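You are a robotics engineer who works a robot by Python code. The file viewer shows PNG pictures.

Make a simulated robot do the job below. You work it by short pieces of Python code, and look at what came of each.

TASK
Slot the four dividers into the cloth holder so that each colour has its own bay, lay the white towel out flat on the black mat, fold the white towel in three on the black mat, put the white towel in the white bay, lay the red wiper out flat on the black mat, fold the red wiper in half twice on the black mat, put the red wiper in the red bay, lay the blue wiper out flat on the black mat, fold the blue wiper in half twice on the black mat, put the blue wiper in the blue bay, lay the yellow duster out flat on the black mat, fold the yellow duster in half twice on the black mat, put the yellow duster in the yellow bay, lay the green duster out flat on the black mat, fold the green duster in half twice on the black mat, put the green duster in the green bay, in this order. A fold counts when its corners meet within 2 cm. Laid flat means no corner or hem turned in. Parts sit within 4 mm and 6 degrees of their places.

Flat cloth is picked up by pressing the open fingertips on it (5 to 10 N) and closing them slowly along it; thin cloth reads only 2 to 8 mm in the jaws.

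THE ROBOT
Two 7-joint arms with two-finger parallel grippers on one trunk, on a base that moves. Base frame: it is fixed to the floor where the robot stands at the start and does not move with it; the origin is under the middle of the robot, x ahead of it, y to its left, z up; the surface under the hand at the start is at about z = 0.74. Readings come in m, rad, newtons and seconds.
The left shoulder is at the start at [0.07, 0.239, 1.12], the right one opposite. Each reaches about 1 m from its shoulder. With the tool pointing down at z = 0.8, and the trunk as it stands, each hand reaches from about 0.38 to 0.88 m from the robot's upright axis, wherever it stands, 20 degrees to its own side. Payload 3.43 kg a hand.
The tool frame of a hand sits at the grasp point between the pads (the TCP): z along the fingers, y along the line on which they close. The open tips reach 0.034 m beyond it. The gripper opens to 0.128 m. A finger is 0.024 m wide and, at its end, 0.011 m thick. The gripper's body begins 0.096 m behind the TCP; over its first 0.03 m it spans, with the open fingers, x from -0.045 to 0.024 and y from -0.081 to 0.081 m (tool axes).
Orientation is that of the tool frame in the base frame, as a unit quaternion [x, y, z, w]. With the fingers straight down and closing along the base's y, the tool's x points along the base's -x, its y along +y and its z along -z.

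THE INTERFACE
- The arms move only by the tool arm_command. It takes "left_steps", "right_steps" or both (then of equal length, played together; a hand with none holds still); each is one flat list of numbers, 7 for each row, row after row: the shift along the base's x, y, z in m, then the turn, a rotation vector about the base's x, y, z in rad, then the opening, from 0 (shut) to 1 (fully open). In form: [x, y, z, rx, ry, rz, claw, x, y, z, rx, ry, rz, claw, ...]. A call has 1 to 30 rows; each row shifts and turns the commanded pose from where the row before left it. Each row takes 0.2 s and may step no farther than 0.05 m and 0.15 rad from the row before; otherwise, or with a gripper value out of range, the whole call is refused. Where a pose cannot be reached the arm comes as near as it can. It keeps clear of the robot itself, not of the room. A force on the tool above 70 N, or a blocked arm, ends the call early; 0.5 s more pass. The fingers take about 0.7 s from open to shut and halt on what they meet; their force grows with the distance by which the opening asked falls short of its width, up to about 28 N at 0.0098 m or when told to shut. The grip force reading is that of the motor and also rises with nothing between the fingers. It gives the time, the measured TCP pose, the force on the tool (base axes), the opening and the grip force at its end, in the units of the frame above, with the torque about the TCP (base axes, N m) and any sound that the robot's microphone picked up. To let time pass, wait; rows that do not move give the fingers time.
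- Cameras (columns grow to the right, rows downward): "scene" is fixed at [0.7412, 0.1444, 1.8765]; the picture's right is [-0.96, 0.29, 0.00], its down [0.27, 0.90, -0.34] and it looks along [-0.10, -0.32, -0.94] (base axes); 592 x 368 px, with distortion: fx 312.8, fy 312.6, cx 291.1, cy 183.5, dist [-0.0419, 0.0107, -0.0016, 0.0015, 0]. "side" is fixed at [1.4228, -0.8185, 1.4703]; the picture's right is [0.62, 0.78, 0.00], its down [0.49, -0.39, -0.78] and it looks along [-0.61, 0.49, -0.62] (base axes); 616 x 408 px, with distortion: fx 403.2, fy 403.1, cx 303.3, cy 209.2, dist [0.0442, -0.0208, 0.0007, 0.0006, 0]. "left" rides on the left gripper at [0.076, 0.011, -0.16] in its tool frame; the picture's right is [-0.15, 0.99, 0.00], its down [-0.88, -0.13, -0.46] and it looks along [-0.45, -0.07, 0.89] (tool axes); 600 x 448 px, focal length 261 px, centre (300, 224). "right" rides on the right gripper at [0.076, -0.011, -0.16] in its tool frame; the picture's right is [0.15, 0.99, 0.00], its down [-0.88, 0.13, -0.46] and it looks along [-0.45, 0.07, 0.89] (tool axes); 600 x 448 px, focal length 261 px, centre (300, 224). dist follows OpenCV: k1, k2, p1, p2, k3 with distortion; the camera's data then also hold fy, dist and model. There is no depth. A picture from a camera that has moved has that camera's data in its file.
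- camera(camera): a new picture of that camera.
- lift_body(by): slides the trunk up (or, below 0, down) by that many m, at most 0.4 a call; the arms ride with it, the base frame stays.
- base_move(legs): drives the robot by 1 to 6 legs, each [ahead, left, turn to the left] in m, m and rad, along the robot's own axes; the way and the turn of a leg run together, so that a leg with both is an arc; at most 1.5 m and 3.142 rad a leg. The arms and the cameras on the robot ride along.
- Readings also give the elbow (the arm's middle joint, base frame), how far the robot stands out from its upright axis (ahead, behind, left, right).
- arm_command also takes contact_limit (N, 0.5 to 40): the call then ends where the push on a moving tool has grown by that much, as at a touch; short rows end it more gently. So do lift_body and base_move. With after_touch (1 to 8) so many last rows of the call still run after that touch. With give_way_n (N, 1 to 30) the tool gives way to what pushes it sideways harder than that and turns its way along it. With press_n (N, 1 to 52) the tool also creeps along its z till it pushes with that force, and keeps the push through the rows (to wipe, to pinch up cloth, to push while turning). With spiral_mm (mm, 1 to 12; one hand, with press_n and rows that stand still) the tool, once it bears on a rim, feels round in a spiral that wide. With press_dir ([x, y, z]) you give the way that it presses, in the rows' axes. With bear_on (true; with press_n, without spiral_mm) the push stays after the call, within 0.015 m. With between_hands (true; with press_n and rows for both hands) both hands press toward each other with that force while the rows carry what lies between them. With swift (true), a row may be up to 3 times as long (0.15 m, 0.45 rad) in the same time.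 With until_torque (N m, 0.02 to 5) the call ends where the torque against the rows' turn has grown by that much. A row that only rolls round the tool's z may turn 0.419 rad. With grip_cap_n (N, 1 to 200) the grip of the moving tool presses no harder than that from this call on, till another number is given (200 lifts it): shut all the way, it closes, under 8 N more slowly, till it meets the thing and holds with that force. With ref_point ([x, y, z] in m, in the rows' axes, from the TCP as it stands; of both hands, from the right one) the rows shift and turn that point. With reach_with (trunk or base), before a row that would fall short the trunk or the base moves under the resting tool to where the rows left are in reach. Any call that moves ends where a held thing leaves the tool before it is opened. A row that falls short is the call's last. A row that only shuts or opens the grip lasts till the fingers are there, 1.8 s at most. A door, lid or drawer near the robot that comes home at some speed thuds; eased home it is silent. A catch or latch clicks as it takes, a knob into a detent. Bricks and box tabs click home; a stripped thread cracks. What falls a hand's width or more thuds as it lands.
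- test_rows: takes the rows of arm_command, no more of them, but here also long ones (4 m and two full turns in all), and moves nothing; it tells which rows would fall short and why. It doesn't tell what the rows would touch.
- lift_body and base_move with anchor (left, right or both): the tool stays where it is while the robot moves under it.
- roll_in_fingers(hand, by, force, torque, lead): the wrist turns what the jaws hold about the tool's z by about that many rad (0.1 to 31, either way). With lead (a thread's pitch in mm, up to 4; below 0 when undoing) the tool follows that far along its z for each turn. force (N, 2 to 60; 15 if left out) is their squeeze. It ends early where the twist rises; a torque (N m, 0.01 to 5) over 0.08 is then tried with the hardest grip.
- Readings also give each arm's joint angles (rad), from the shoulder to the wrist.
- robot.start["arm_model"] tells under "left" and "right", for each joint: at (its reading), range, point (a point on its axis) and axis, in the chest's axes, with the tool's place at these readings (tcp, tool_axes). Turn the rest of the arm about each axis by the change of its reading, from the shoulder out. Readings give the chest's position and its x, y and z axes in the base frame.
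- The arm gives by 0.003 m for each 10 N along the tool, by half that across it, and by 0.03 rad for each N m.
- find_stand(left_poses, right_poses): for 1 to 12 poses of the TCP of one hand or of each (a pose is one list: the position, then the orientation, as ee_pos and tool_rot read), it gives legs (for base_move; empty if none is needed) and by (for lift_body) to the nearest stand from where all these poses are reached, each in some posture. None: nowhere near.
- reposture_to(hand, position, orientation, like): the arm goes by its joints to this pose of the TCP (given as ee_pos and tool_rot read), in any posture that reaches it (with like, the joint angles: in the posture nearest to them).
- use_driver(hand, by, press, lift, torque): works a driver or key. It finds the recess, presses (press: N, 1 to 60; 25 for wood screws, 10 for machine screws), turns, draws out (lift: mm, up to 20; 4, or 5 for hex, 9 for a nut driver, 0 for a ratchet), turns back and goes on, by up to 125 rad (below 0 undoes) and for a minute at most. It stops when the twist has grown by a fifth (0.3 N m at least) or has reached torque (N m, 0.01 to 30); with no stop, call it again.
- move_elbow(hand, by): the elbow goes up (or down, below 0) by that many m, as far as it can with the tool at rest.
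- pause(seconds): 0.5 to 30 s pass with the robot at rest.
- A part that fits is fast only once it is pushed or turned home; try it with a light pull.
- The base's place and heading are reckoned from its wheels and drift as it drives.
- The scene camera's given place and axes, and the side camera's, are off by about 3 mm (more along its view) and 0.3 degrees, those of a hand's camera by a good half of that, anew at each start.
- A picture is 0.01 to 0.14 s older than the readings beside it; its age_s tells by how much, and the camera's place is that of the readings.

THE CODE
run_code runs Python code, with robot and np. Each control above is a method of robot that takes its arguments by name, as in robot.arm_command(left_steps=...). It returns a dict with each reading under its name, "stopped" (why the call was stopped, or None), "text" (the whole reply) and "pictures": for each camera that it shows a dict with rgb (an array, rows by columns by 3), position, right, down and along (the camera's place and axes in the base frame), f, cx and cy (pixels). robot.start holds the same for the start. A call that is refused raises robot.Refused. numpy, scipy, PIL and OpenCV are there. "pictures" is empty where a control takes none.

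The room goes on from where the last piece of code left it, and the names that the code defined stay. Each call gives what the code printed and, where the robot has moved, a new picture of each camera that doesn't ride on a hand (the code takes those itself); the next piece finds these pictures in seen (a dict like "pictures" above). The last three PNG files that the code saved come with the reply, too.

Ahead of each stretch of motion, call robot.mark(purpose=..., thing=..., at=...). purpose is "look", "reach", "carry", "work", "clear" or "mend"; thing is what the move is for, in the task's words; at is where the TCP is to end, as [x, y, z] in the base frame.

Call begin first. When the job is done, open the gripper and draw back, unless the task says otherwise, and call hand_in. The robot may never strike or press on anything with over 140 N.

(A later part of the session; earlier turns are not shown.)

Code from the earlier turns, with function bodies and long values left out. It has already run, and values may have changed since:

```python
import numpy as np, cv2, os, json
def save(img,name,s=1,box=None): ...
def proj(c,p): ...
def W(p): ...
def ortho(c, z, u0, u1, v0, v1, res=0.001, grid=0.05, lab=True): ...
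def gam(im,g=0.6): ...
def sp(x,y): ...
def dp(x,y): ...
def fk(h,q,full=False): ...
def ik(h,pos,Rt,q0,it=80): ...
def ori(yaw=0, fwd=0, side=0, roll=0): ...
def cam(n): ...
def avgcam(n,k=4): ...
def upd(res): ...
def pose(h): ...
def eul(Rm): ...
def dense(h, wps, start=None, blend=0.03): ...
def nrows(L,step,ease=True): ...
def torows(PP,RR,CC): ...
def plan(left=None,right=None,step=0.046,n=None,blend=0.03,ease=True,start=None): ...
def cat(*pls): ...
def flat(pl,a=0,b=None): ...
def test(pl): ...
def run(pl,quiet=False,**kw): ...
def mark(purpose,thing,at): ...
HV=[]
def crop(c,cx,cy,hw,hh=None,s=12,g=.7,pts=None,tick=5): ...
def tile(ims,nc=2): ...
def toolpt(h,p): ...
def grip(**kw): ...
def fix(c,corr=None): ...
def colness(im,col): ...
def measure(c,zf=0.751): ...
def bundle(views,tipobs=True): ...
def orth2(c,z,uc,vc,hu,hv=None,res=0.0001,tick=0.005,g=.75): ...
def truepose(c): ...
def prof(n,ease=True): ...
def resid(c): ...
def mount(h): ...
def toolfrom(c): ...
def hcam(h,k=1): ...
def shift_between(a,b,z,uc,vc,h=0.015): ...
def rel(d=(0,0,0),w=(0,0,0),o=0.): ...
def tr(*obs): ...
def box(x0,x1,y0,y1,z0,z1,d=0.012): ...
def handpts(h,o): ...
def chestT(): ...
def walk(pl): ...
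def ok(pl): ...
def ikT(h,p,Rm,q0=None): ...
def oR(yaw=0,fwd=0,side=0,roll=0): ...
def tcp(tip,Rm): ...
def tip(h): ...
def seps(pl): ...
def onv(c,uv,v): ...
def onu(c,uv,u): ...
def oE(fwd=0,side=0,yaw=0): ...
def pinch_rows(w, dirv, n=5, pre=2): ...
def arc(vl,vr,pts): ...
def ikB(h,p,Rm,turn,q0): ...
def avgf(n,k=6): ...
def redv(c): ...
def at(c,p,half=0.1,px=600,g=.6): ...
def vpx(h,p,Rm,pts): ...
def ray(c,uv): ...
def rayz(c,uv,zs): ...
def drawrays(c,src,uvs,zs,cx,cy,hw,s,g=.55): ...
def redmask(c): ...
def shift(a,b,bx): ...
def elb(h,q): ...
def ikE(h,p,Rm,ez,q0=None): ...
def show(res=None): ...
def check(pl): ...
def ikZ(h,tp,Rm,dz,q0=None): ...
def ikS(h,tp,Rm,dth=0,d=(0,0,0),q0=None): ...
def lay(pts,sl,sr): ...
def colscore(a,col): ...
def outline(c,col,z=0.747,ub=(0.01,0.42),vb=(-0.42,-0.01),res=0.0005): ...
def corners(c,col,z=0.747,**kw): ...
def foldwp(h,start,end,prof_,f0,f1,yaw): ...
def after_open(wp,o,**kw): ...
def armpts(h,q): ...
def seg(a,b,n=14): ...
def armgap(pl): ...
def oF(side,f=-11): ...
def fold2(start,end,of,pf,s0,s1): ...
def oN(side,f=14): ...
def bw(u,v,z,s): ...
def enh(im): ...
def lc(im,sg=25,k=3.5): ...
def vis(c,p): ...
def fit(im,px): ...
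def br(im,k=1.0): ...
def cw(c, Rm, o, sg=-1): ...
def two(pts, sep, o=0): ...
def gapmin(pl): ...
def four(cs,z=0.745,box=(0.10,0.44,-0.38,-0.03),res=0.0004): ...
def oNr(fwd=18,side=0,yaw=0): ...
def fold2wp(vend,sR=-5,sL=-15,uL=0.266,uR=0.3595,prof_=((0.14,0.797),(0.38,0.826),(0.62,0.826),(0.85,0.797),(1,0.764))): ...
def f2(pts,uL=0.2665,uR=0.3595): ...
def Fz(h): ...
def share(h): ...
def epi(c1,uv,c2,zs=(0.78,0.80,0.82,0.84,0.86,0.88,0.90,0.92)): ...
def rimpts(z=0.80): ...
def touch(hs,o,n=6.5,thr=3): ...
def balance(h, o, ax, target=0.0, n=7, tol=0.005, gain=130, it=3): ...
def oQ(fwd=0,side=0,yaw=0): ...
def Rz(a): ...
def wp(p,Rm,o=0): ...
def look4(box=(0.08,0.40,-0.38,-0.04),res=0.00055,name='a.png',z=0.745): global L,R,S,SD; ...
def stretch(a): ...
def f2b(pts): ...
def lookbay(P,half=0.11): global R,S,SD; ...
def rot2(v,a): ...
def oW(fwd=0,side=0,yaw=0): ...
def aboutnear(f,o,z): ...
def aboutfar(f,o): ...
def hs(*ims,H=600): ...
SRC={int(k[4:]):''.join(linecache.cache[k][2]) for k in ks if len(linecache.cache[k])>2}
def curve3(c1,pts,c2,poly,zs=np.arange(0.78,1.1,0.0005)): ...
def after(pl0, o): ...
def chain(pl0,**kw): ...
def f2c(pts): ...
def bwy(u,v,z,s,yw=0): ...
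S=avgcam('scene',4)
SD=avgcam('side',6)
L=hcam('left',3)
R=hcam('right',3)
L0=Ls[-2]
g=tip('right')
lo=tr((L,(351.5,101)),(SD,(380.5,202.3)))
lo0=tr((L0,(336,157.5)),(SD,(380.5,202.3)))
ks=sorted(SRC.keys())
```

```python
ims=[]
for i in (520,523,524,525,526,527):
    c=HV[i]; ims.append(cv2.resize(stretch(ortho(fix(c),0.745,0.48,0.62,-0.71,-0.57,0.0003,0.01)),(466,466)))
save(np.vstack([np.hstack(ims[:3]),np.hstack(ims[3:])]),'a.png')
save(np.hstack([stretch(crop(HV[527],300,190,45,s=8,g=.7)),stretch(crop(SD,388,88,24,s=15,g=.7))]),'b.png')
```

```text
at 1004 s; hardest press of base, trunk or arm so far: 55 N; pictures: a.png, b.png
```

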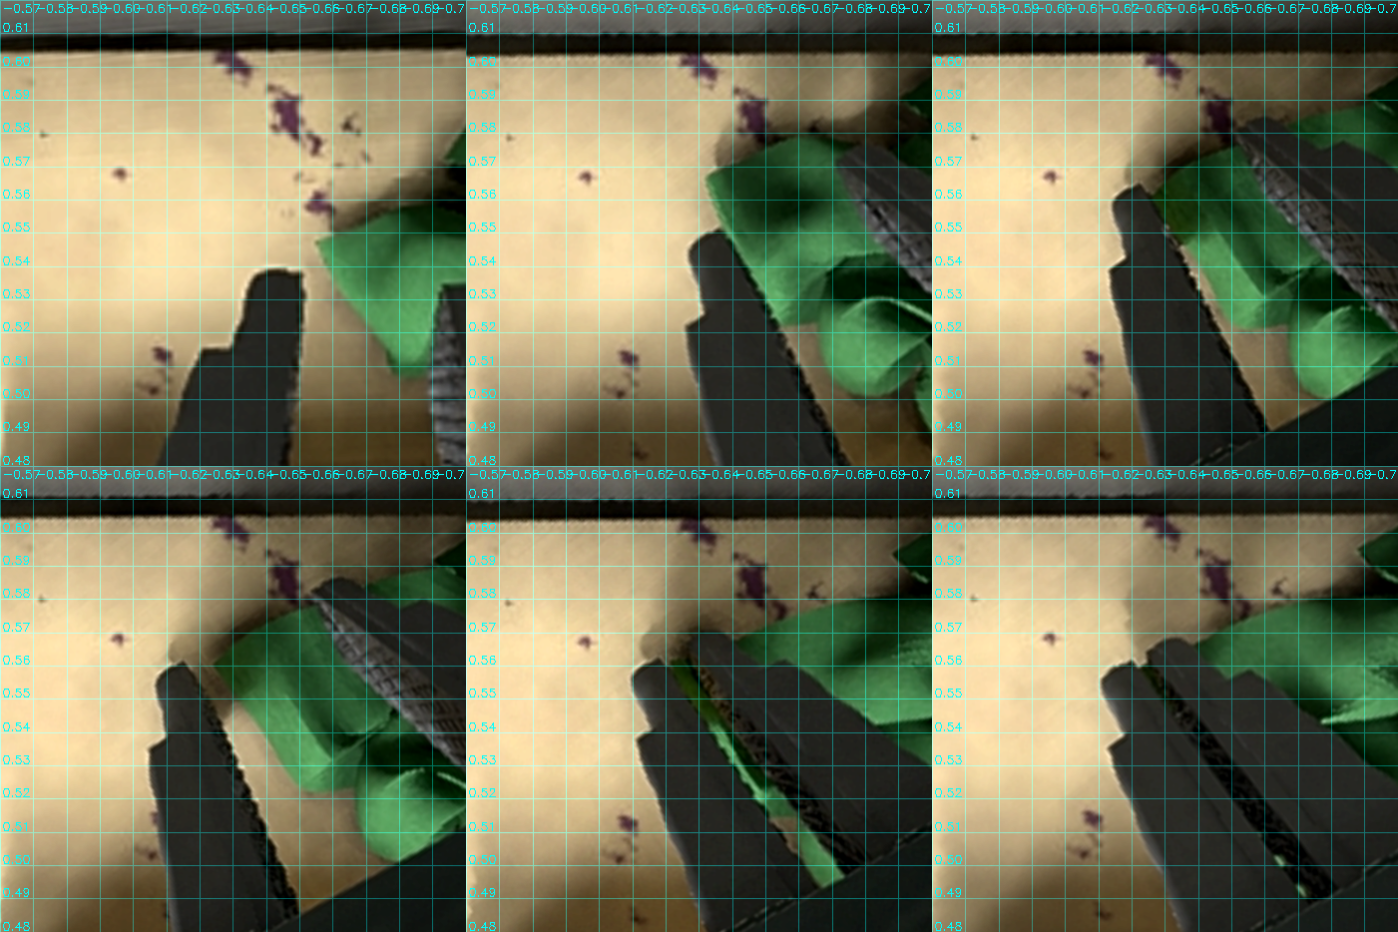

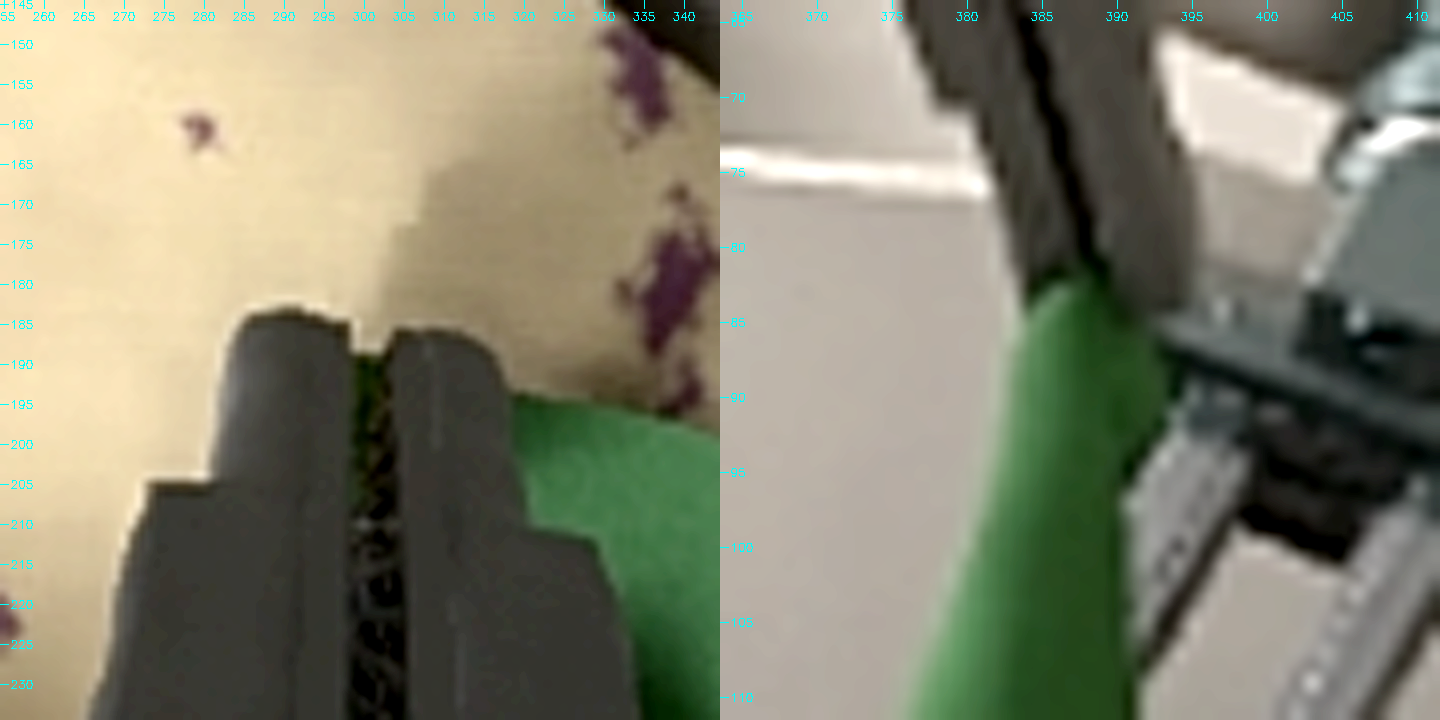

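```python
print([ (j['range']) for j in robot.start['arm_model']['left']['joints']] if 'joints' in robot.start['arm_model']['left'] else robot.start['arm_model']['left'].keys())
Cn=np.array([0.3445,-0.281,0.889])
for dz in (0,0.07):
  for sd in (-80,-90,-100,-110):
    Rm=oE(-4,sd,-15); d=Rm[:,2]; up=-Rm[:,0]
    G=Cn+[0,0,dz]+0.010*up+0.014*d; pre=G-0.06*d
    pl=plan(left=[wp(pre,Rm,0.026),wp(G,Rm,0.026)],step=0.04)
    print('==',dz,sd); ok(pl)
```

```text
dict_keys(['at', 'range', 'point', 'axis', 'slides', 'tcp', 'tool_axes'])
== 0 -80
hands apart (0.153, 0) max u {'left': 0.497, 'right': 0.41} body z {'left': 0.828, 'right': 1.182} finger z {'left': 0.883, 'right': 1.093}
 | left elbow z>=0.96 margin (0.26, 5) q [ 1.18  0.43 -1.27  1.18  2.58 -1.14 -1.44]
rows 5 | every row is in reach
== 0 -90
hands apart (0.153, 0) max u {'left': 0.497, 'right': 0.41} body z {'left': 0.797, 'right': 1.182} finger z {'left': 0.885, 'right': 1.093}
 | left elbow z>=0.93 margin (0.16, 5) q [ 1.09  0.41 -1.19  1.13  2.69 -1.18 -1.55]
rows 7 | every row is in reach
== 0 -100
hands apart (0.153, 0) max u {'left': 0.497, 'right': 0.41} body z {'left': 0.754, 'right': 1.182} finger z {'left': 0.859, 'right': 1.093}
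 | left elbow z>=0.90 margin (0.07, 5) q [ 1.    0.37 -1.11  1.06  2.78 -1.24 -1.64]
rows 9 | every row is in reach
== 0 -110
hands apart (0.153, 0) max u {'left': 0.497, 'right': 0.41} body z {'left': 0.714, 'right': 1.182} finger z {'left': 0.832, 'right': 1.093}
 | left elbow z>=0.86 margin (0.02, 5) q [ 0.92  0.3  -1.    0.98  2.83 -1.33 -1.69]
rows 10 | every row is in reach
== 0.07 -80
hands apart (0.116, 5) max u {'left': 0.497, 'right': 0.41} body z {'left': 0.898, 'right': 1.182} finger z {'left': 0.927, 'right': 1.093}
 | left elbow z>=1.00 margin (0.24, 5) q [ 1.27  0.46 -1.26  1.25  2.6  -1.12 -1.33]
rows 5 | every row is in reach
== 0.07 -90
hands apart (0.114, 7) max u {'left': 0.497, 'right': 0.41} body z {'left': 0.867, 'right': 1.182} finger z {'left': 0.927, 'right': 1.093}
 | left elbow z>=0.96 margin (0.15, 5) q [ 1.17  0.44 -1.18  1.22  2.7  -1.13 -1.43]
rows 7 | every row is in reach
== 0.07 -100
hands apart (0.112, 9) max u {'left': 0.497, 'right': 0.41} body z {'left': 0.824, 'right': 1.182} finger z {'left': 0.927, 'right': 1.093}
 | left elbow z>=0.93 margin (0.05, 5) q [ 1.07  0.41 -1.1   1.18  2.8  -1.16 -1.53]
rows 9 | every row is in reach
== 0.07 -110
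hands apart (0.112, 10) max u {'left': 0.497, 'right': 0.41} body z {'left': 0.783, 'right': 1.182} finger z {'left': 0.902, 'right': 1.093}
 | left elbow z>=0.88 margin (0.02, 5) q [ 0.96  0.35 -0.97  1.14  2.83 -1.21 -1.58]
rows 10 | every row is in reach
at 1004 s; hardest press of base, trunk or arm so far: 55 N; pictures: scene, side
```

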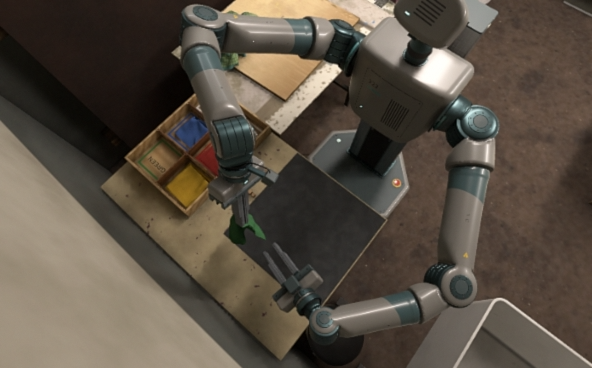

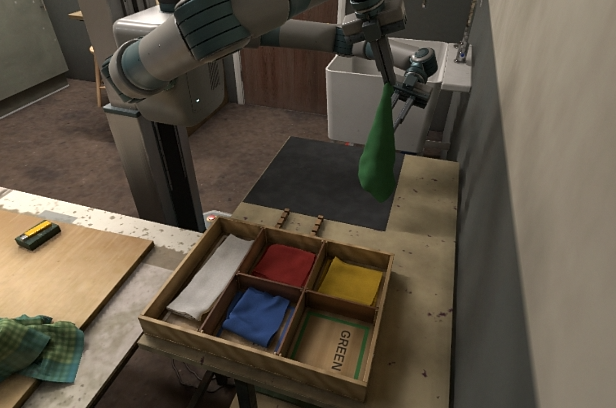

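```python
dz=0.06
Rm=oE(-4,-100,-15); d=Rm[:,2]; up=-Rm[:,0]
G=Cn+[0,0,dz]+0.010*up+0.014*d; pre=G-0.062*d
pr,Rr=pose('right')
pl=plan(left=[wp(pre,Rm,0.026)],right=[(pr+[0,0,dz],Rr,0)],n=9)
print(ok(pl),gapmin(pl))
mark('reach','green duster',tcp(G,Rm))
r=run(pl)
S=avgcam('scene',4); SD=avgcam('side',6); L1=L; L=hcam('left',3); R=hcam('right',3)
P=Cn+[0,0,dz+0.01]
save(np.hstack([cv2.resize(at(L,P,0.05,700),(704,704)),cv2.resize(at(R,P,0.06,700),(704,704))]),'c.png')
print(tip('left'),[proj(fix(c),W(Cn+[0,0,dz])).round(1) for c in (L,R,S)],[proj(fix(c),W((0.354,-0.26,0.919+dz))).round(1) for c in (L,R,S)])
```

```text
hands apart (0.153, 0) max u {'left': 0.497, 'right': 0.41} body z {'left': 0.809, 'right': 1.182} finger z {'left': 0.914, 'right': 1.093}
 | left elbow z>=0.93 margin (0.05, 5) q [ 1.06  0.45 -1.09  1.07  2.82 -1.31 -1.56] | right elbow z>=1.29 margin (0.57, 6) q [ 2.14  0.44 -1.64  1.47 -1.26  1.43 -0.56]
rows 9 | every row is in reach
True 0.15338490935405025
t 1006.4 stopped None
left [ 0.3652 -0.2018  0.9443] ZYX [  54.2   -79.51 -159.04] F [-0.3 -0.9 -0.9] M [-0.01  0.03  0.  ] open 0.0259 gf 0.1 q [ 0.92  0.36 -0.7   1.09  2.47 -1.4  -1.38]
right [ 0.3615 -0.3112  1.191 ] ZYX [-85.78  11.39  20.37] F [ 0.4  0.6 -0.7] M [ 0.03  0.05 -0.04] open 0.0025 gf 27.8 q [ 2.14  0.45 -1.64  1.49 -1.27  1.43 -0.54]
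  >> left joints allow a turn about the tool's z of: [1.745, -4.538]
  >> right joints allow a turn about the tool's z of: [4.014, -2.443]
  >> hardest press of base, trunk or arm so far: 55 N
  >> stops so far: 1
elbows [0.099 0.134 0.88 ] [ 0.094 -0.632  1.324]
[ 0.3568 -0.2342  0.9501] [array([298.3, 172.2]), array([230.8, 151.7]), array([262.7, 230.6])] [array([305.4, 211.7]), array([242.4, 137.6]), array([265.1, 235.7])]
at 1007 s; hardest press of base, trunk or arm so far: 55 N; pictures: scene, side, c.png
```

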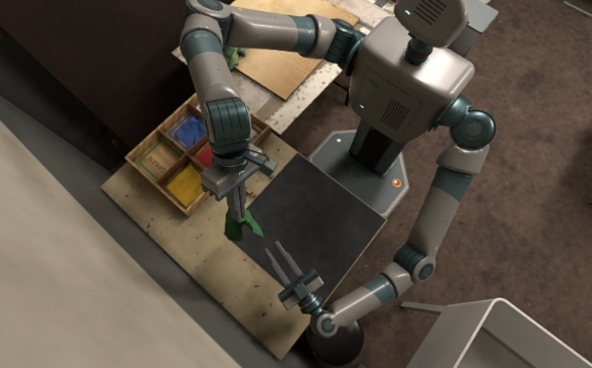

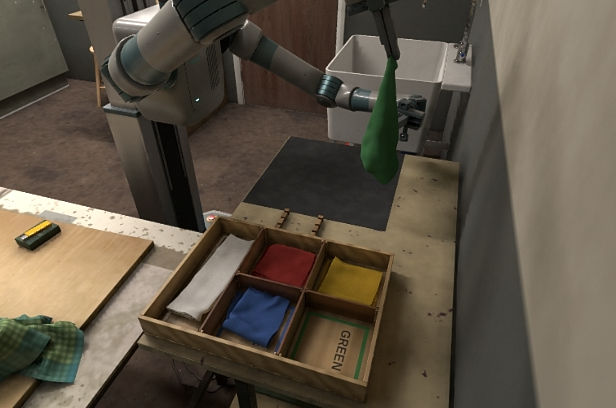

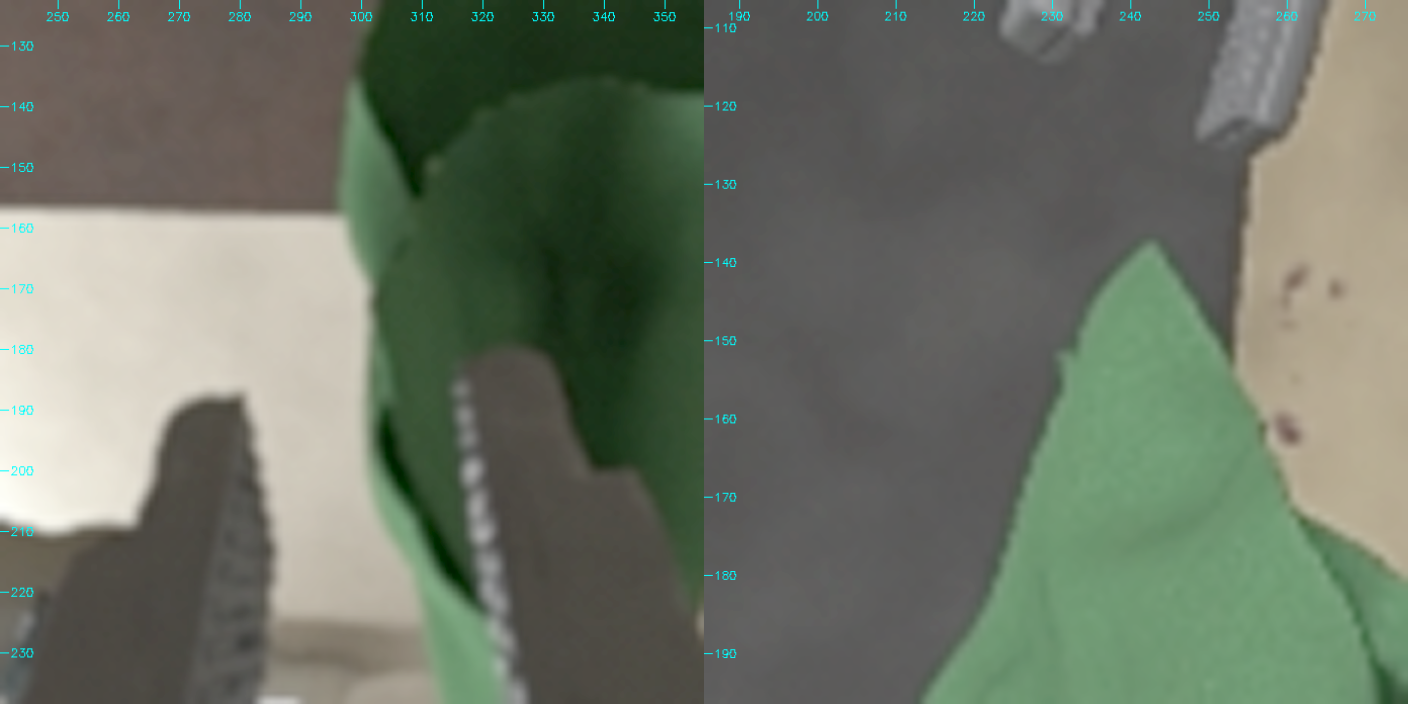

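```python
L=hcam('left',8); R=hcam('right',4)
save(np.hstack([stretch(crop(L,310,185,45,s=8,g=.4)),stretch(crop(L,325,215,120,s=3,g=.45,tick=20))]),'a.png')
a=L['rgb'][150:235,290:330].astype(float).mean(2); a=np.clip((a-20)/(90-20),0,1)*255
save(cv2.resize(a.astype(np.uint8),None,fx=10,fy=10,interpolation=cv2.INTER_CUBIC),'b.png')
print(tr((L,(302,171)),(R,(231,151))), epi(R,(243,137),L,zs=(0.96,0.97,0.975,0.98,0.985,0.99)))
print(epi(R,(231,151),L,zs=(0.94,0.945,0.95,0.955,0.96,0.97)))
```

```text
(array([ 0.3466, -0.2803,  0.9473]), [1.83, 1.24]) [([0.358, -0.258, 0.96], [308.0, 195.3]), ([0.356, -0.259, 0.97], [306.9, 204.5]), ([0.355, -0.259, 0.975], [306.4, 208.9]), ([0.355, -0.259, 0.98], [305.9, 213.2]), ([0.354, -0.259, 0.985], [305.4, 217.3]), ([0.353, -0.259, 0.99], [304.9, 221.4])]
[([0.346, -0.28, 0.94], [298.8, 163.6]), ([0.345, -0.28, 0.945], [298.5, 168.7]), ([0.345, -0.28, 0.95], [298.2, 173.6]), ([0.344, -0.28, 0.955], [297.9, 178.5]), ([0.343, -0.28, 0.96], [297.6, 183.2]), ([0.342, -0.279, 0.97], [297.1, 192.3])]
at 1007 s; hardest press of base, trunk or arm so far: 55 N; pictures: a.png, b.png
```

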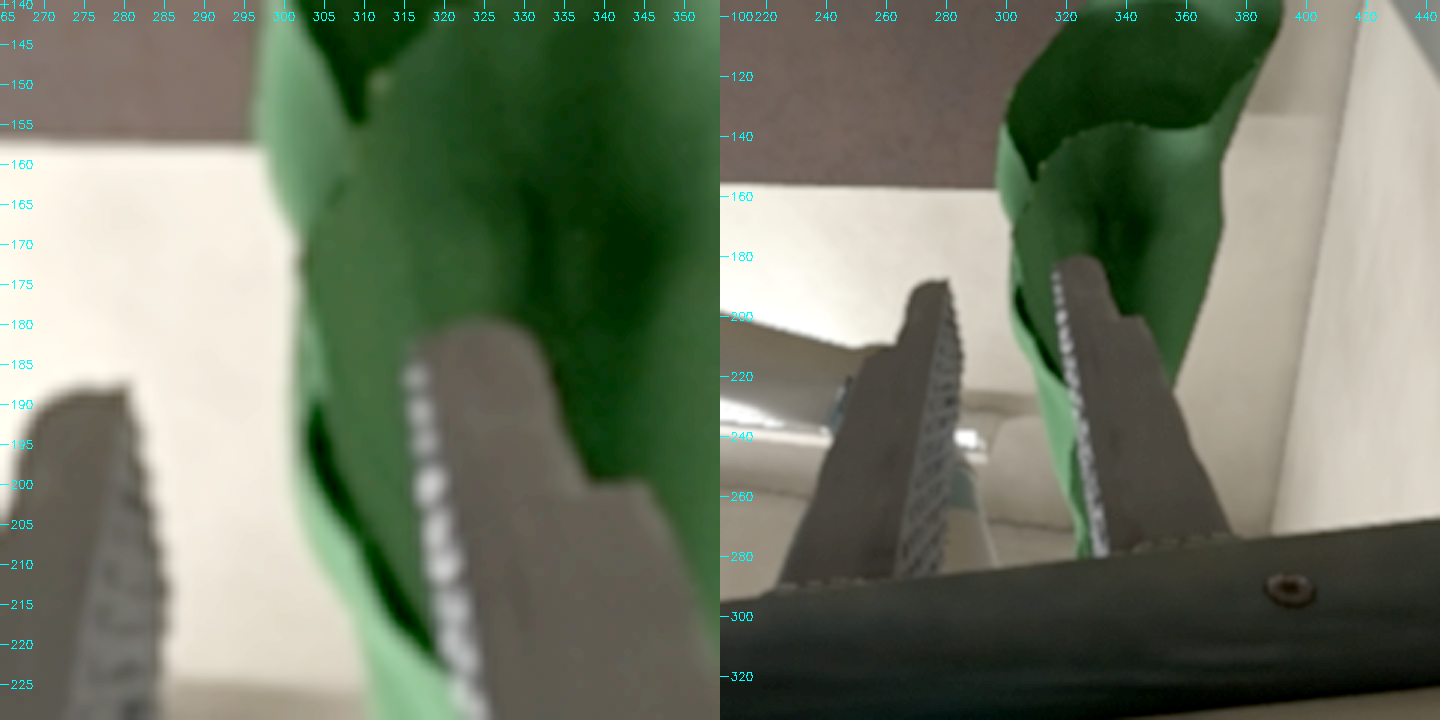

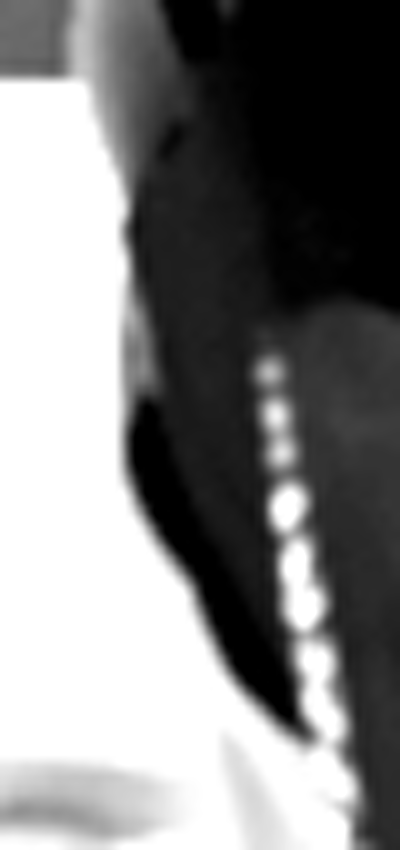

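```python
print('V',tr((L,(310,213)),(R,(243,137))),tr((L,(310,213)),(S,(265,235.7))))
print('J',tr((L,(320,223.5)),(R,(257,162))), epi(R,(251,150),L,zs=(0.99,1.0,1.01)),epi(R,(257,162),L,zs=(0.99,1.0,1.01,1.02,1.03)))
print('N',epi(L,(302.5,191),R,zs=(0.96,0.965,0.97,0.975,0.98)))
print('F2',epi(L,(312,207),R,zs=(0.975,0.98,0.985,0.99)))
save(np.hstack([stretch(crop(R,245,165,36,s=10,g=1)),crop(S,254,228,24,s=15,g=.7)]),'a.png')
```

```text
V (array([ 0.3566, -0.2593,  0.9795]), [2.03, 1.48]) (array([ 0.3562, -0.2604,  0.9808]), [2.13, 0.7])
J (array([ 0.3652, -0.2873,  1.0133]), [3.27, 2.86]) [([0.365, -0.274, 0.99], [319.8, 213.6]), ([0.363, -0.274, 1.0], [318.1, 221.5]), ([0.361, -0.274, 1.01], [316.5, 229.1])] [([0.374, -0.289, 0.99], [331.5, 206.3]), ([0.372, -0.288, 1.0], [329.3, 214.3]), ([0.37, -0.288, 1.01], [327.2, 222.0]), ([0.367, -0.287, 1.02], [325.2, 229.4]), ([0.365, -0.287, 1.03], [323.2, 236.5])]
N [([0.351, -0.265, 0.96], [237.7, 141.4]), ([0.349, -0.274, 0.965], [236.1, 147.5]), ([0.347, -0.282, 0.97], [234.4, 153.7]), ([0.344, -0.291, 0.975], [232.6, 160.0]), ([0.342, -0.299, 0.98], [230.9, 166.4])]
F2 [([0.36, -0.263, 0.975], [246.1, 140.4]), ([0.358, -0.27, 0.98], [245.0, 145.9]), ([0.356, -0.277, 0.985], [243.8, 151.5]), ([0.355, -0.285, 0.99], [242.6, 157.3])]
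at 1007 s; hardest press of base, trunk or arm so far: 55 N; pictures: a.png
```

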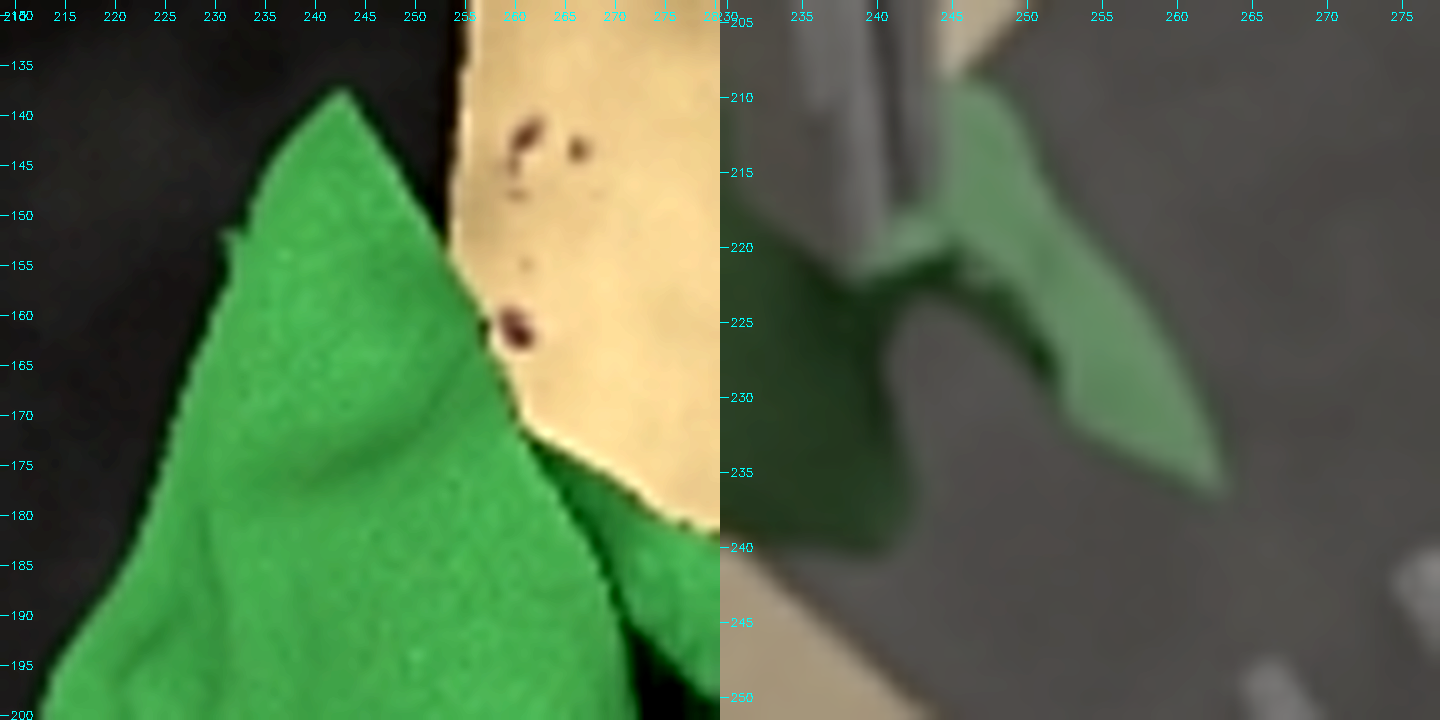

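```python
V=np.array([0.3575,-0.2597,0.980])
Rm=oE(-8,-85,-15); d=Rm[:,2]; up=-Rm[:,0]
G=V+0.004*up+0.015*d; print(G,d)
pl=plan(left=[wp(G-0.034*d+[0,0,-0.002],oE(-7,-88,-15),0.026),wp(G,Rm,0.026)],n=7,blend=0.012)
print(ok(pl))
mark('reach','green duster',tcp(G,Rm))
r=run(pl,quiet=True)
S=avgcam('scene',4); L=hcam('left',4); R=hcam('right',3)
save(np.hstack([stretch(crop(L,302,190,45,s=8,g=.45)),crop(R,245,140,40,s=9,g=.7)]),'a.png')
print(tip('left'))
```

```text
[ 0.3539 -0.2746  0.9827] [-0.2696 -0.9591 -0.0863]
hands apart (0.162, 7) max u {'left': 0.5, 'right': 0.411} body z {'left': 0.81, 'right': 1.242} finger z {'left': 0.914, 'right': 1.152}
 | left elbow z>=0.88 margin (0.39, 5) q [ 1.08  0.37 -0.84  1.18  2.33 -1.33 -1.13]
rows 7 | every row is in reach
True
[ 0.355  -0.2756  0.9817]
at 1009 s; hardest press of base, trunk or arm so far: 55 N; pictures: scene, side, a.png
```

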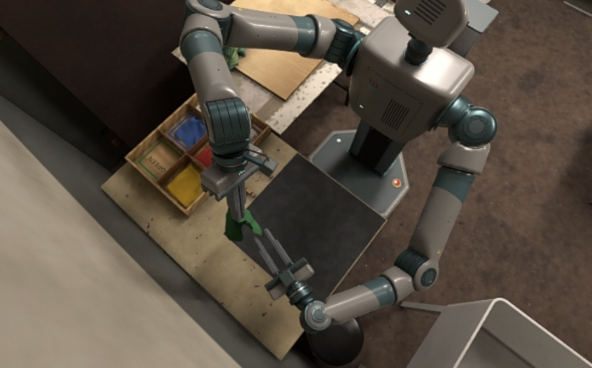

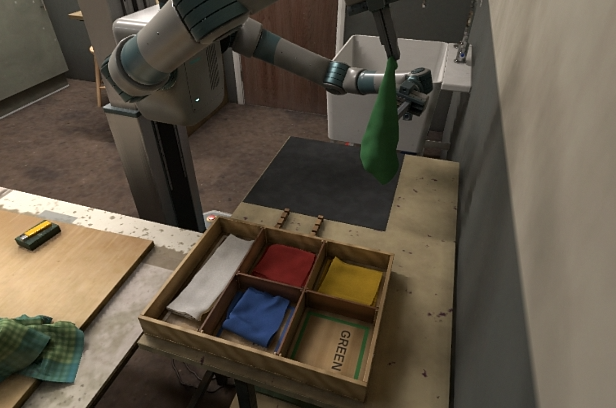

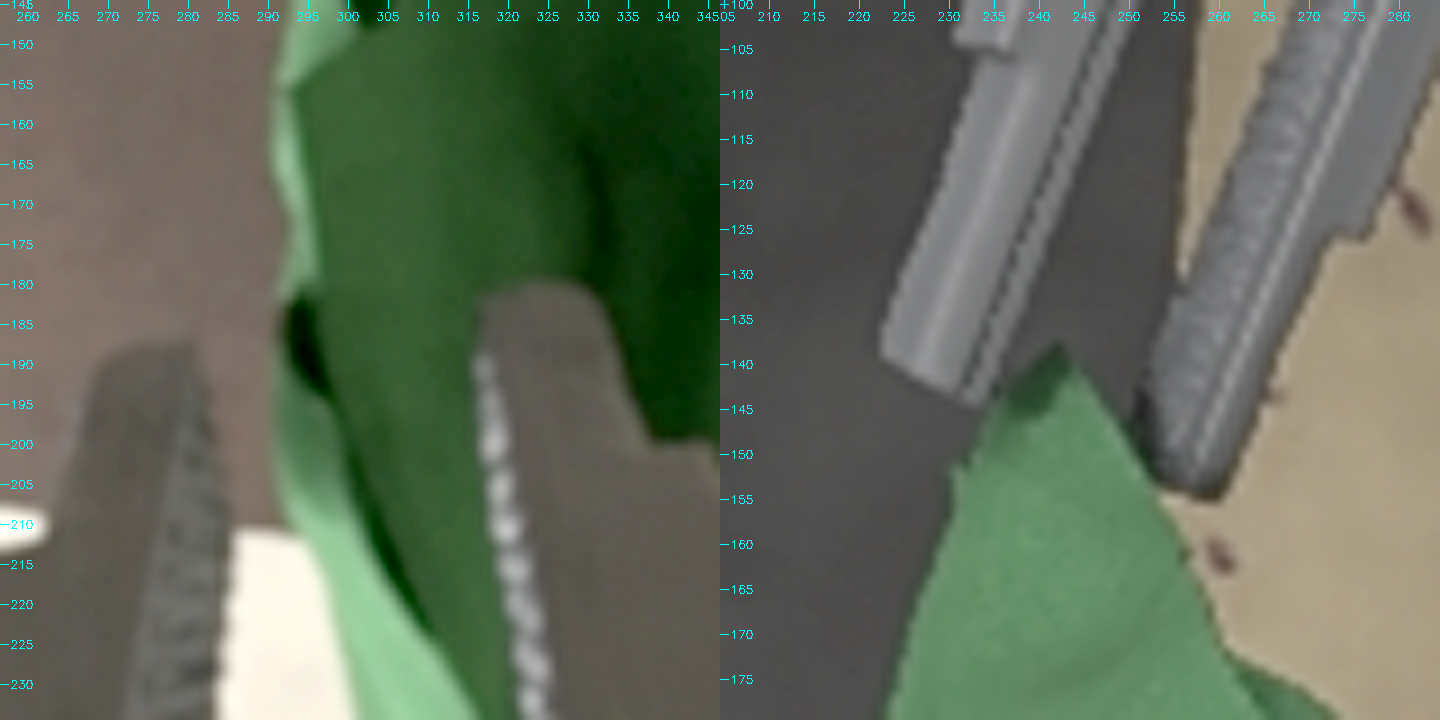

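```python
Vn,e=tr((L,(297.5,195)),(R,(242.3,137.5))); p,Rm_=pose('left')
print(Vn,e,(Rm_.T@(Vn-tip('left'))).round(4))
K,e=tr((L,(292.5,155.5)),(R,(230.5,151.5))); print(K,e,(Rm_.T@(K-tip('left'))).round(4))
print((Rm_.T@(np.array([0.365,-0.278,1.005])-tip('left'))).round(4))
cs=[tip('left')+Rm_@np.array([x,y,0]) for x in (-0.012,0.012) for y in (-0.013,0.013)]
print(proj(fix(R),W(np.array(cs))).round(1),proj(fix(L),W(np.array(cs))).round(1))
```

```text
[ 0.3562 -0.2601  0.9739] [1.85, 1.05] [ 0.0093 -0.0018 -0.0145]
[ 0.3459 -0.2813  0.9489] [2.24, 1.27] [ 0.0328 -0.0027  0.0106]
[-0.0244  0.0069 -0.0022]
[[235.7 147.3]
 [253.8 155.2]
 [231.2 144.3]
 [248.5 152. ]] [[286.4 214.5]
 [317.9 210.3]
 [281.2 186.8]
 [314.4 182.2]]
at 1009 s; hardest press of base, trunk or arm so far: 55 N; pictures: none, as the robot has not moved
```

```python
d=Rm_[:,2]
mark('work','green duster',pose('left')[0]+0.0015*d)
r=run({'left':[rel(0.001*d+[0,0,-0.001],o=0.017),rel(0.0005*d,o=0.008),rel(o=0),rel(o=0)]},quiet=True)
print(r['left_opening'],r['left_grip_force'] if 'left_grip_force' in r else '',share('left'),share('right'))
L=hcam('left',4); R=hcam('right',3)
save(np.hstack([stretch(crop(L,302,190,45,s=8,g=.45)),crop(R,245,150,40,s=9,g=.7)]),'a.png')
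```

```text
0.0016  {'F': array([ 0.4, -0.1, -0.9]), 'du': np.float64(-0.0081), 'dv': np.float64(0.0444)} {'F': array([ 0.2, -0.1, -0.5]), 'du': np.float64(-0.0173), 'dv': np.float64(-0.0751)}
at 1010 s; hardest press of base, trunk or arm so far: 55 N; pictures: scene, side, a.png
```

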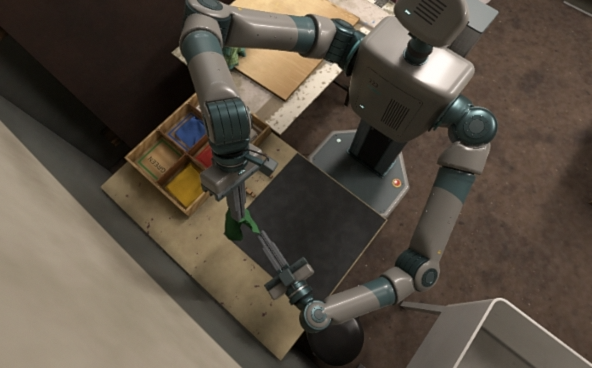

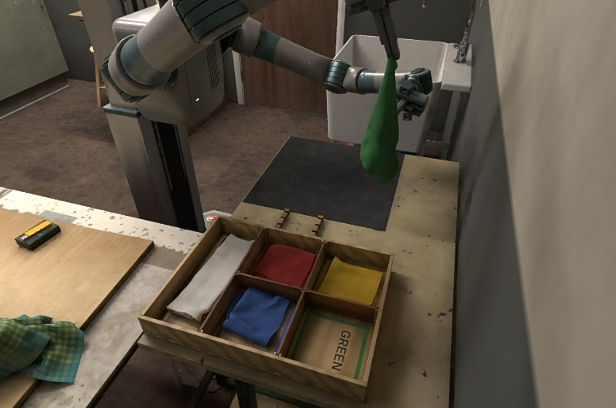

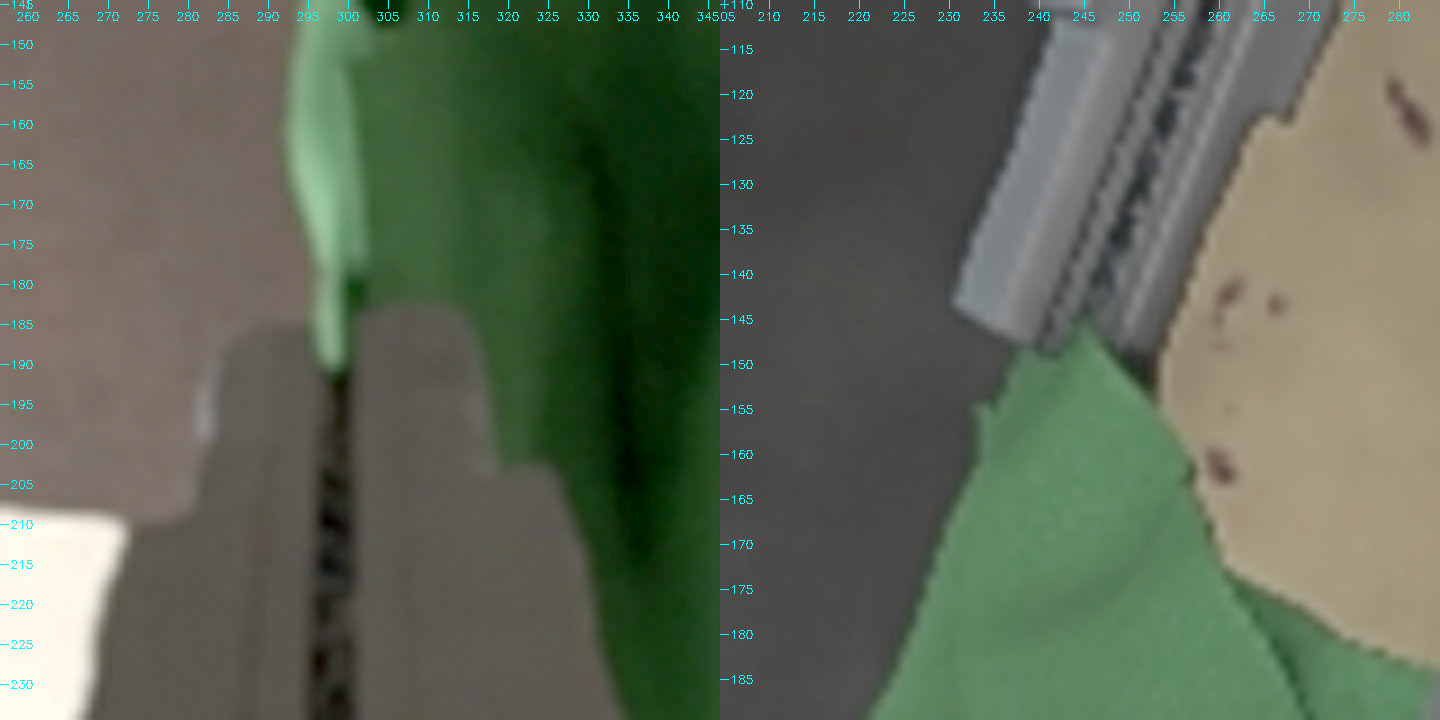

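```python
tl,tr_=tip('left'),tip('right'); print(tl,tr_,np.linalg.norm(tl-tr_))
def spread(yend,sep1=0.190):
    wl=[];wr=[]
    m0=(tl+tr_)/2; m1=np.array([0.392,-0.2115,1.037]); e0=(tr_-tl); s0=np.linalg.norm(e0); e0=e0/s0; e1=np.array([0,-1,0.01])
    om=np.arccos(e0@e1/np.linalg.norm(e1))
    for t in np.linspace(0,1,7)[1:]:
        tt=min(1,t*1.15)
        e=(np.sin((1-tt)*om)*e0+np.sin(tt*om)*e1)/np.sin(om); s=s0+(sep1-s0)*t**2; m=m0+(m1-m0)*t
        wl.append(wp(m-e*s/2,oE(-8+28*t,-85+77*t,-15*(1-t))))
        wr.append(wp(m+e*s/2,ori(0,20,12*(1-t)+2*t,-90+(yend-90)*t)))
    return plan(left=wl,right=wr)
for ye in (-60,-75):
    pl=spread(ye); print(ye,ok(pl),len(pl['left']),armgap(pl).min(),gapmin(pl),seps(pl))
print(robot.start['arm_model']['right']['range'])
```

```text
[ 0.3544 -0.276   0.9818] [ 0.3729 -0.3043  1.1598] 0.18113803442616822
hands apart (0.088, 21) max u {'left': 0.494, 'right': 0.429} body z {'left': 0.893, 'right': 1.128} finger z {'left': 0.968, 'right': 1.032}
 | left elbow z>=0.94 margin (0.4, 6) q [ 1.72  0.54 -1.32  1.64  1.48 -1.61 -0.5 ] | right elbow z>=1.32 margin (0.55, 3) q [ 2.18  0.34 -2.02  1.57 -1.29  1.19  2.16]
rows 21 | every row is in reach
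-60 True 21 0.219 0.08780896275009106 [0.181 0.18  0.18  0.18  0.181 0.18  0.181 0.182 0.182 0.182 0.183 0.183 0.183 0.184 0.185 0.185 0.186 0.187 0.188 0.189 0.19  0.19 ]
hands apart (0.103, 21) max u {'left': 0.494, 'right': 0.43} body z {'left': 0.893, 'right': 1.129} finger z {'left': 0.968, 'right': 1.032}
 | left elbow z>=0.94 margin (0.4, 6) q [ 1.72  0.54 -1.32  1.64  1.48 -1.61 -0.5 ] | right elbow z>=1.32 margin (0.52, 3) q [ 2.2   0.33 -2.05  1.57 -1.27  1.17  2.42]
rows 23 | every row is in reach
-75 True 23 0.219 0.10304294629633658 [0.181 0.18  0.18  0.18  0.181 0.18  0.18  0.181 0.182 0.181 0.182 0.183 0.183 0.183 0.184 0.185 0.185 0.185 0.186 0.188 0.188 0.189 0.19  0.19 ]
[[-1.15192, 2.96706], [-0.40143, 2.56563], [-2.56563, 2.56563], [0.03491, 2.51327], [-2.86234, 2.86234], [-2.00713, 2.00713], [-3.00197, 3.00197]]
at 1010 s; hardest press of base, trunk or arm so far: 55 N; pictures: scene, side
```

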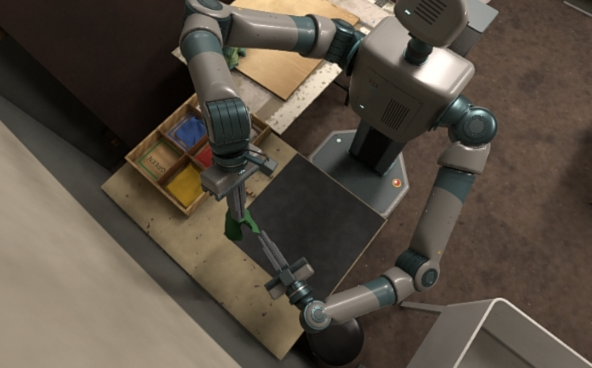

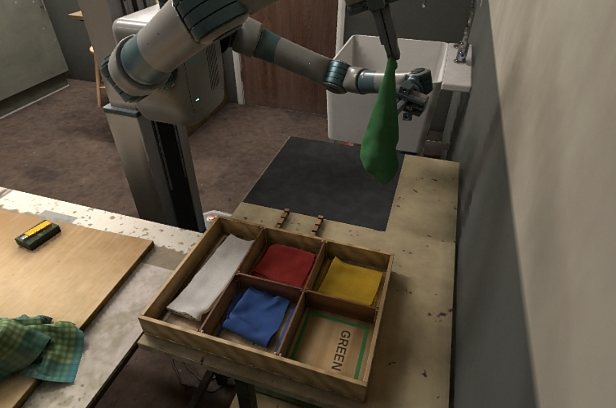

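```python
pl=spread(-55,0.192); print(ok(pl))
mark('work','green duster',tcp((0.392,-0.116,1.036),oE(20,-8)))
r=run(pl)
S=avgcam('scene',4); SD=avgcam('side',6); L=hcam('left',3); R=hcam('right',3)
P=(0.39,-0.21,0.93)
save(np.hstack([cv2.resize(at(S,P,0.2,700),(704,704)),cv2.resize(at(SD,P,0.2,700),(704,704))]),'a.png')
save(np.hstack([gam(L['rgb']),gam(R['rgb'])]),'b.png')
print(tip('left'),tip('right'))
```

```text
hands apart (0.086, 20) max u {'left': 0.494, 'right': 0.427} body z {'left': 0.893, 'right': 1.128} finger z {'left': 0.968, 'right': 1.031}
 | left elbow z>=0.94 margin (0.4, 6) q [ 1.72  0.54 -1.32  1.64  1.48 -1.61 -0.5 ] | right elbow z>=1.32 margin (0.56, 3) q [ 2.17  0.34 -2.01  1.57 -1.3   1.2   2.08]
rows 20 | every row is in reach
True
t 1014.2 stopped None
left [ 0.3798 -0.1092  1.0679] ZYX [-92.45  -7.34  20.44] F [-0.7 -0.4 -0.1] M [ 0.04  0.04 -0.03] open 0.0016 gf 28.0 q [ 1.73  0.55 -1.31  1.66  1.47 -1.62 -0.48]
right [ 0.3807 -0.309   1.0695] ZYX [123.78   9.8  -17.63] F [-0.1  0.3  0.3] M [ 0.01 -0.01  0.01] open 0.0025 gf 27.5 q [ 2.19  0.35 -2.01  1.58 -1.3   1.2   2.08]
  >> left joints allow a turn about the tool's z of: [2.443, -3.491]
  >> right joints allow a turn about the tool's z of: [1.222, -5.061]
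  >> hardest press of base, trunk or arm so far: 55 N
  >> stops so far: 1
elbows [0.138 0.201 1.177] [ 0.103 -0.592  1.339]
[ 0.3915 -0.1138  1.0363] [ 0.3923 -0.3078  1.0376]
at 1015 s; hardest press of base, trunk or arm so far: 55 N; pictures: scene, side, a.png, b.png
```

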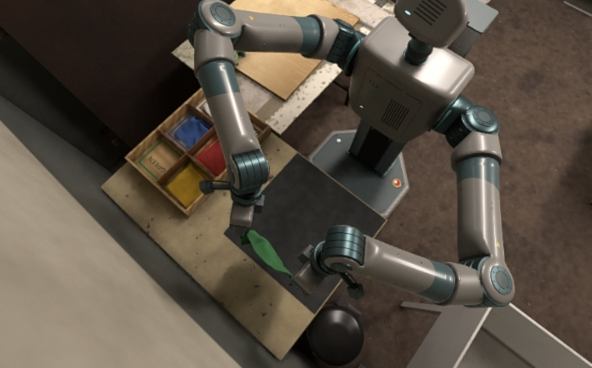

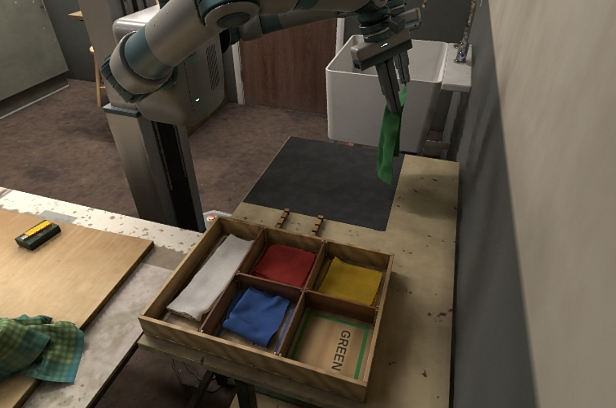

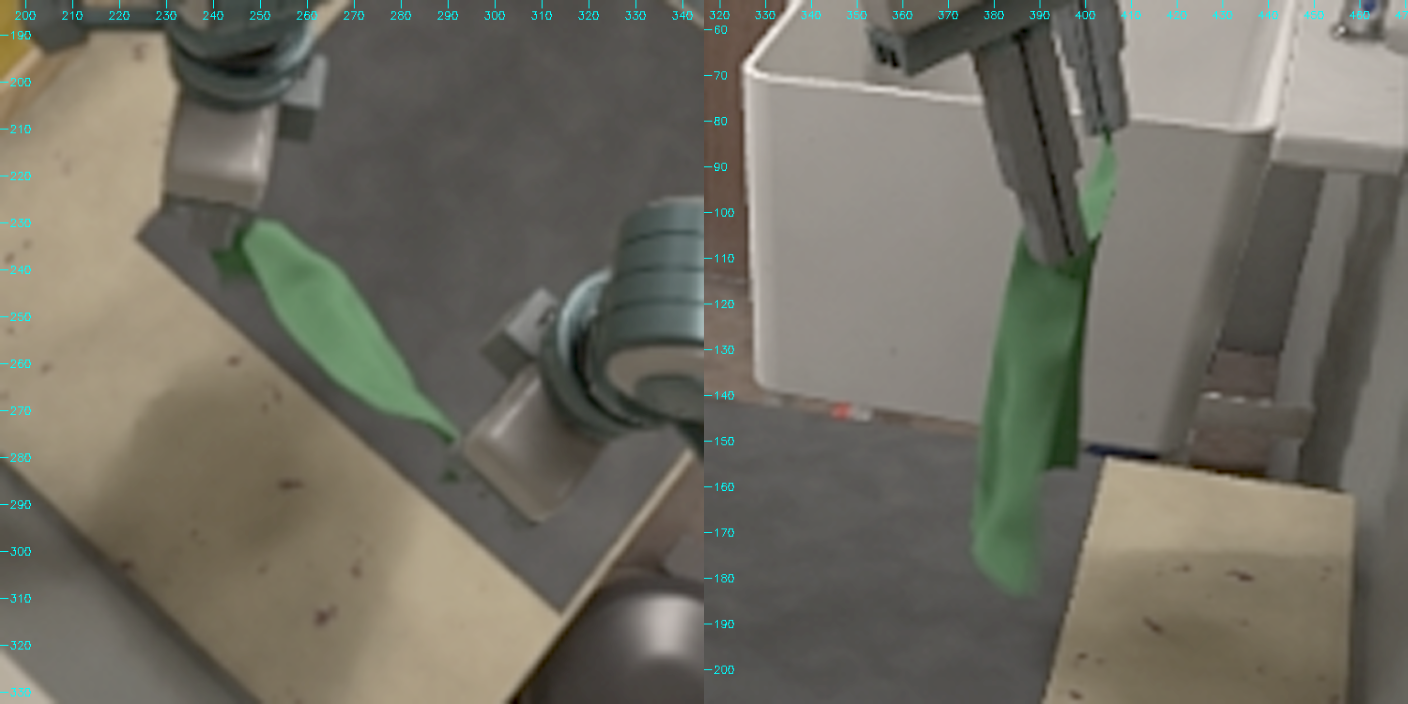

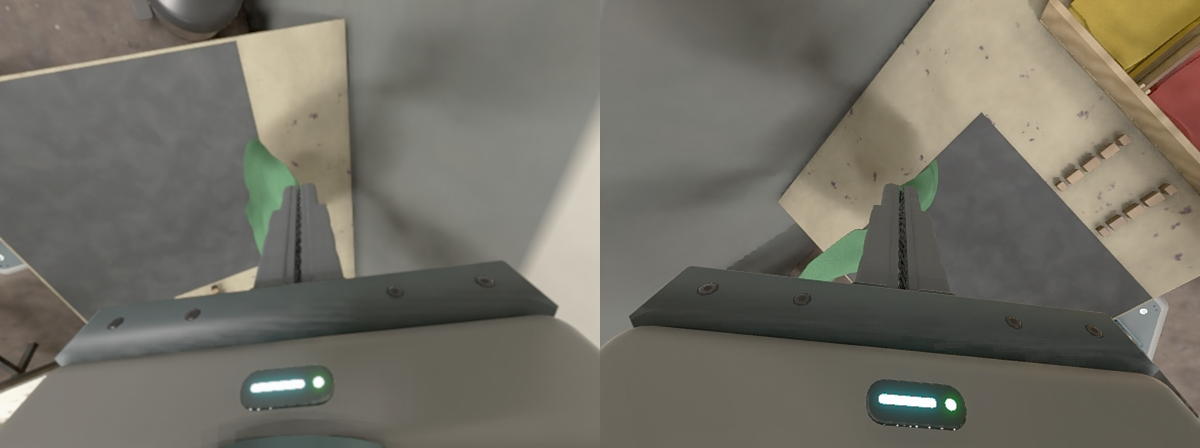

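```python
RL=oE(20,-6); RR=ori(0,20,2,-235)
pl=plan(left=[wp((0.392,-0.105,1.036),RL)],right=[wp((0.392,-0.317,1.037),RR)],n=4)
pl=cat(pl,{'left':[rel(o=0)]*2})
mark('work','green duster',tcp((0.392,-0.105,1.036),RL))
r=run(pl,quiet=True); print(share('left')['F'],share('right')['F'],tip('left'),tip('right'),r['left_opening'],r['right_opening'])
S=avgcam('scene',4); SD=avgcam('side',6); L=hcam('left',3); R=hcam('right',3)
P=(0.39,-0.21,0.93)
save(np.hstack([cv2.resize(at(S,P,0.17,700),(704,704)),cv2.resize(at(SD,P,0.15,700),(704,704))]),'a.png')
save(np.hstack([crop(L,280,195,70,s=5),crop(R,280,215,70,s=5)]),'b.png')
```

```text
[ 0.2 -0.1 -0.3] [-0.1 -1.1  0. ] [ 0.3921 -0.1057  1.036 ] [ 0.3918 -0.317   1.0377] 0.0016 0.0025
at 1017 s; hardest press of base, trunk or arm so far: 55 N; pictures: scene, side, a.png, b.png
```

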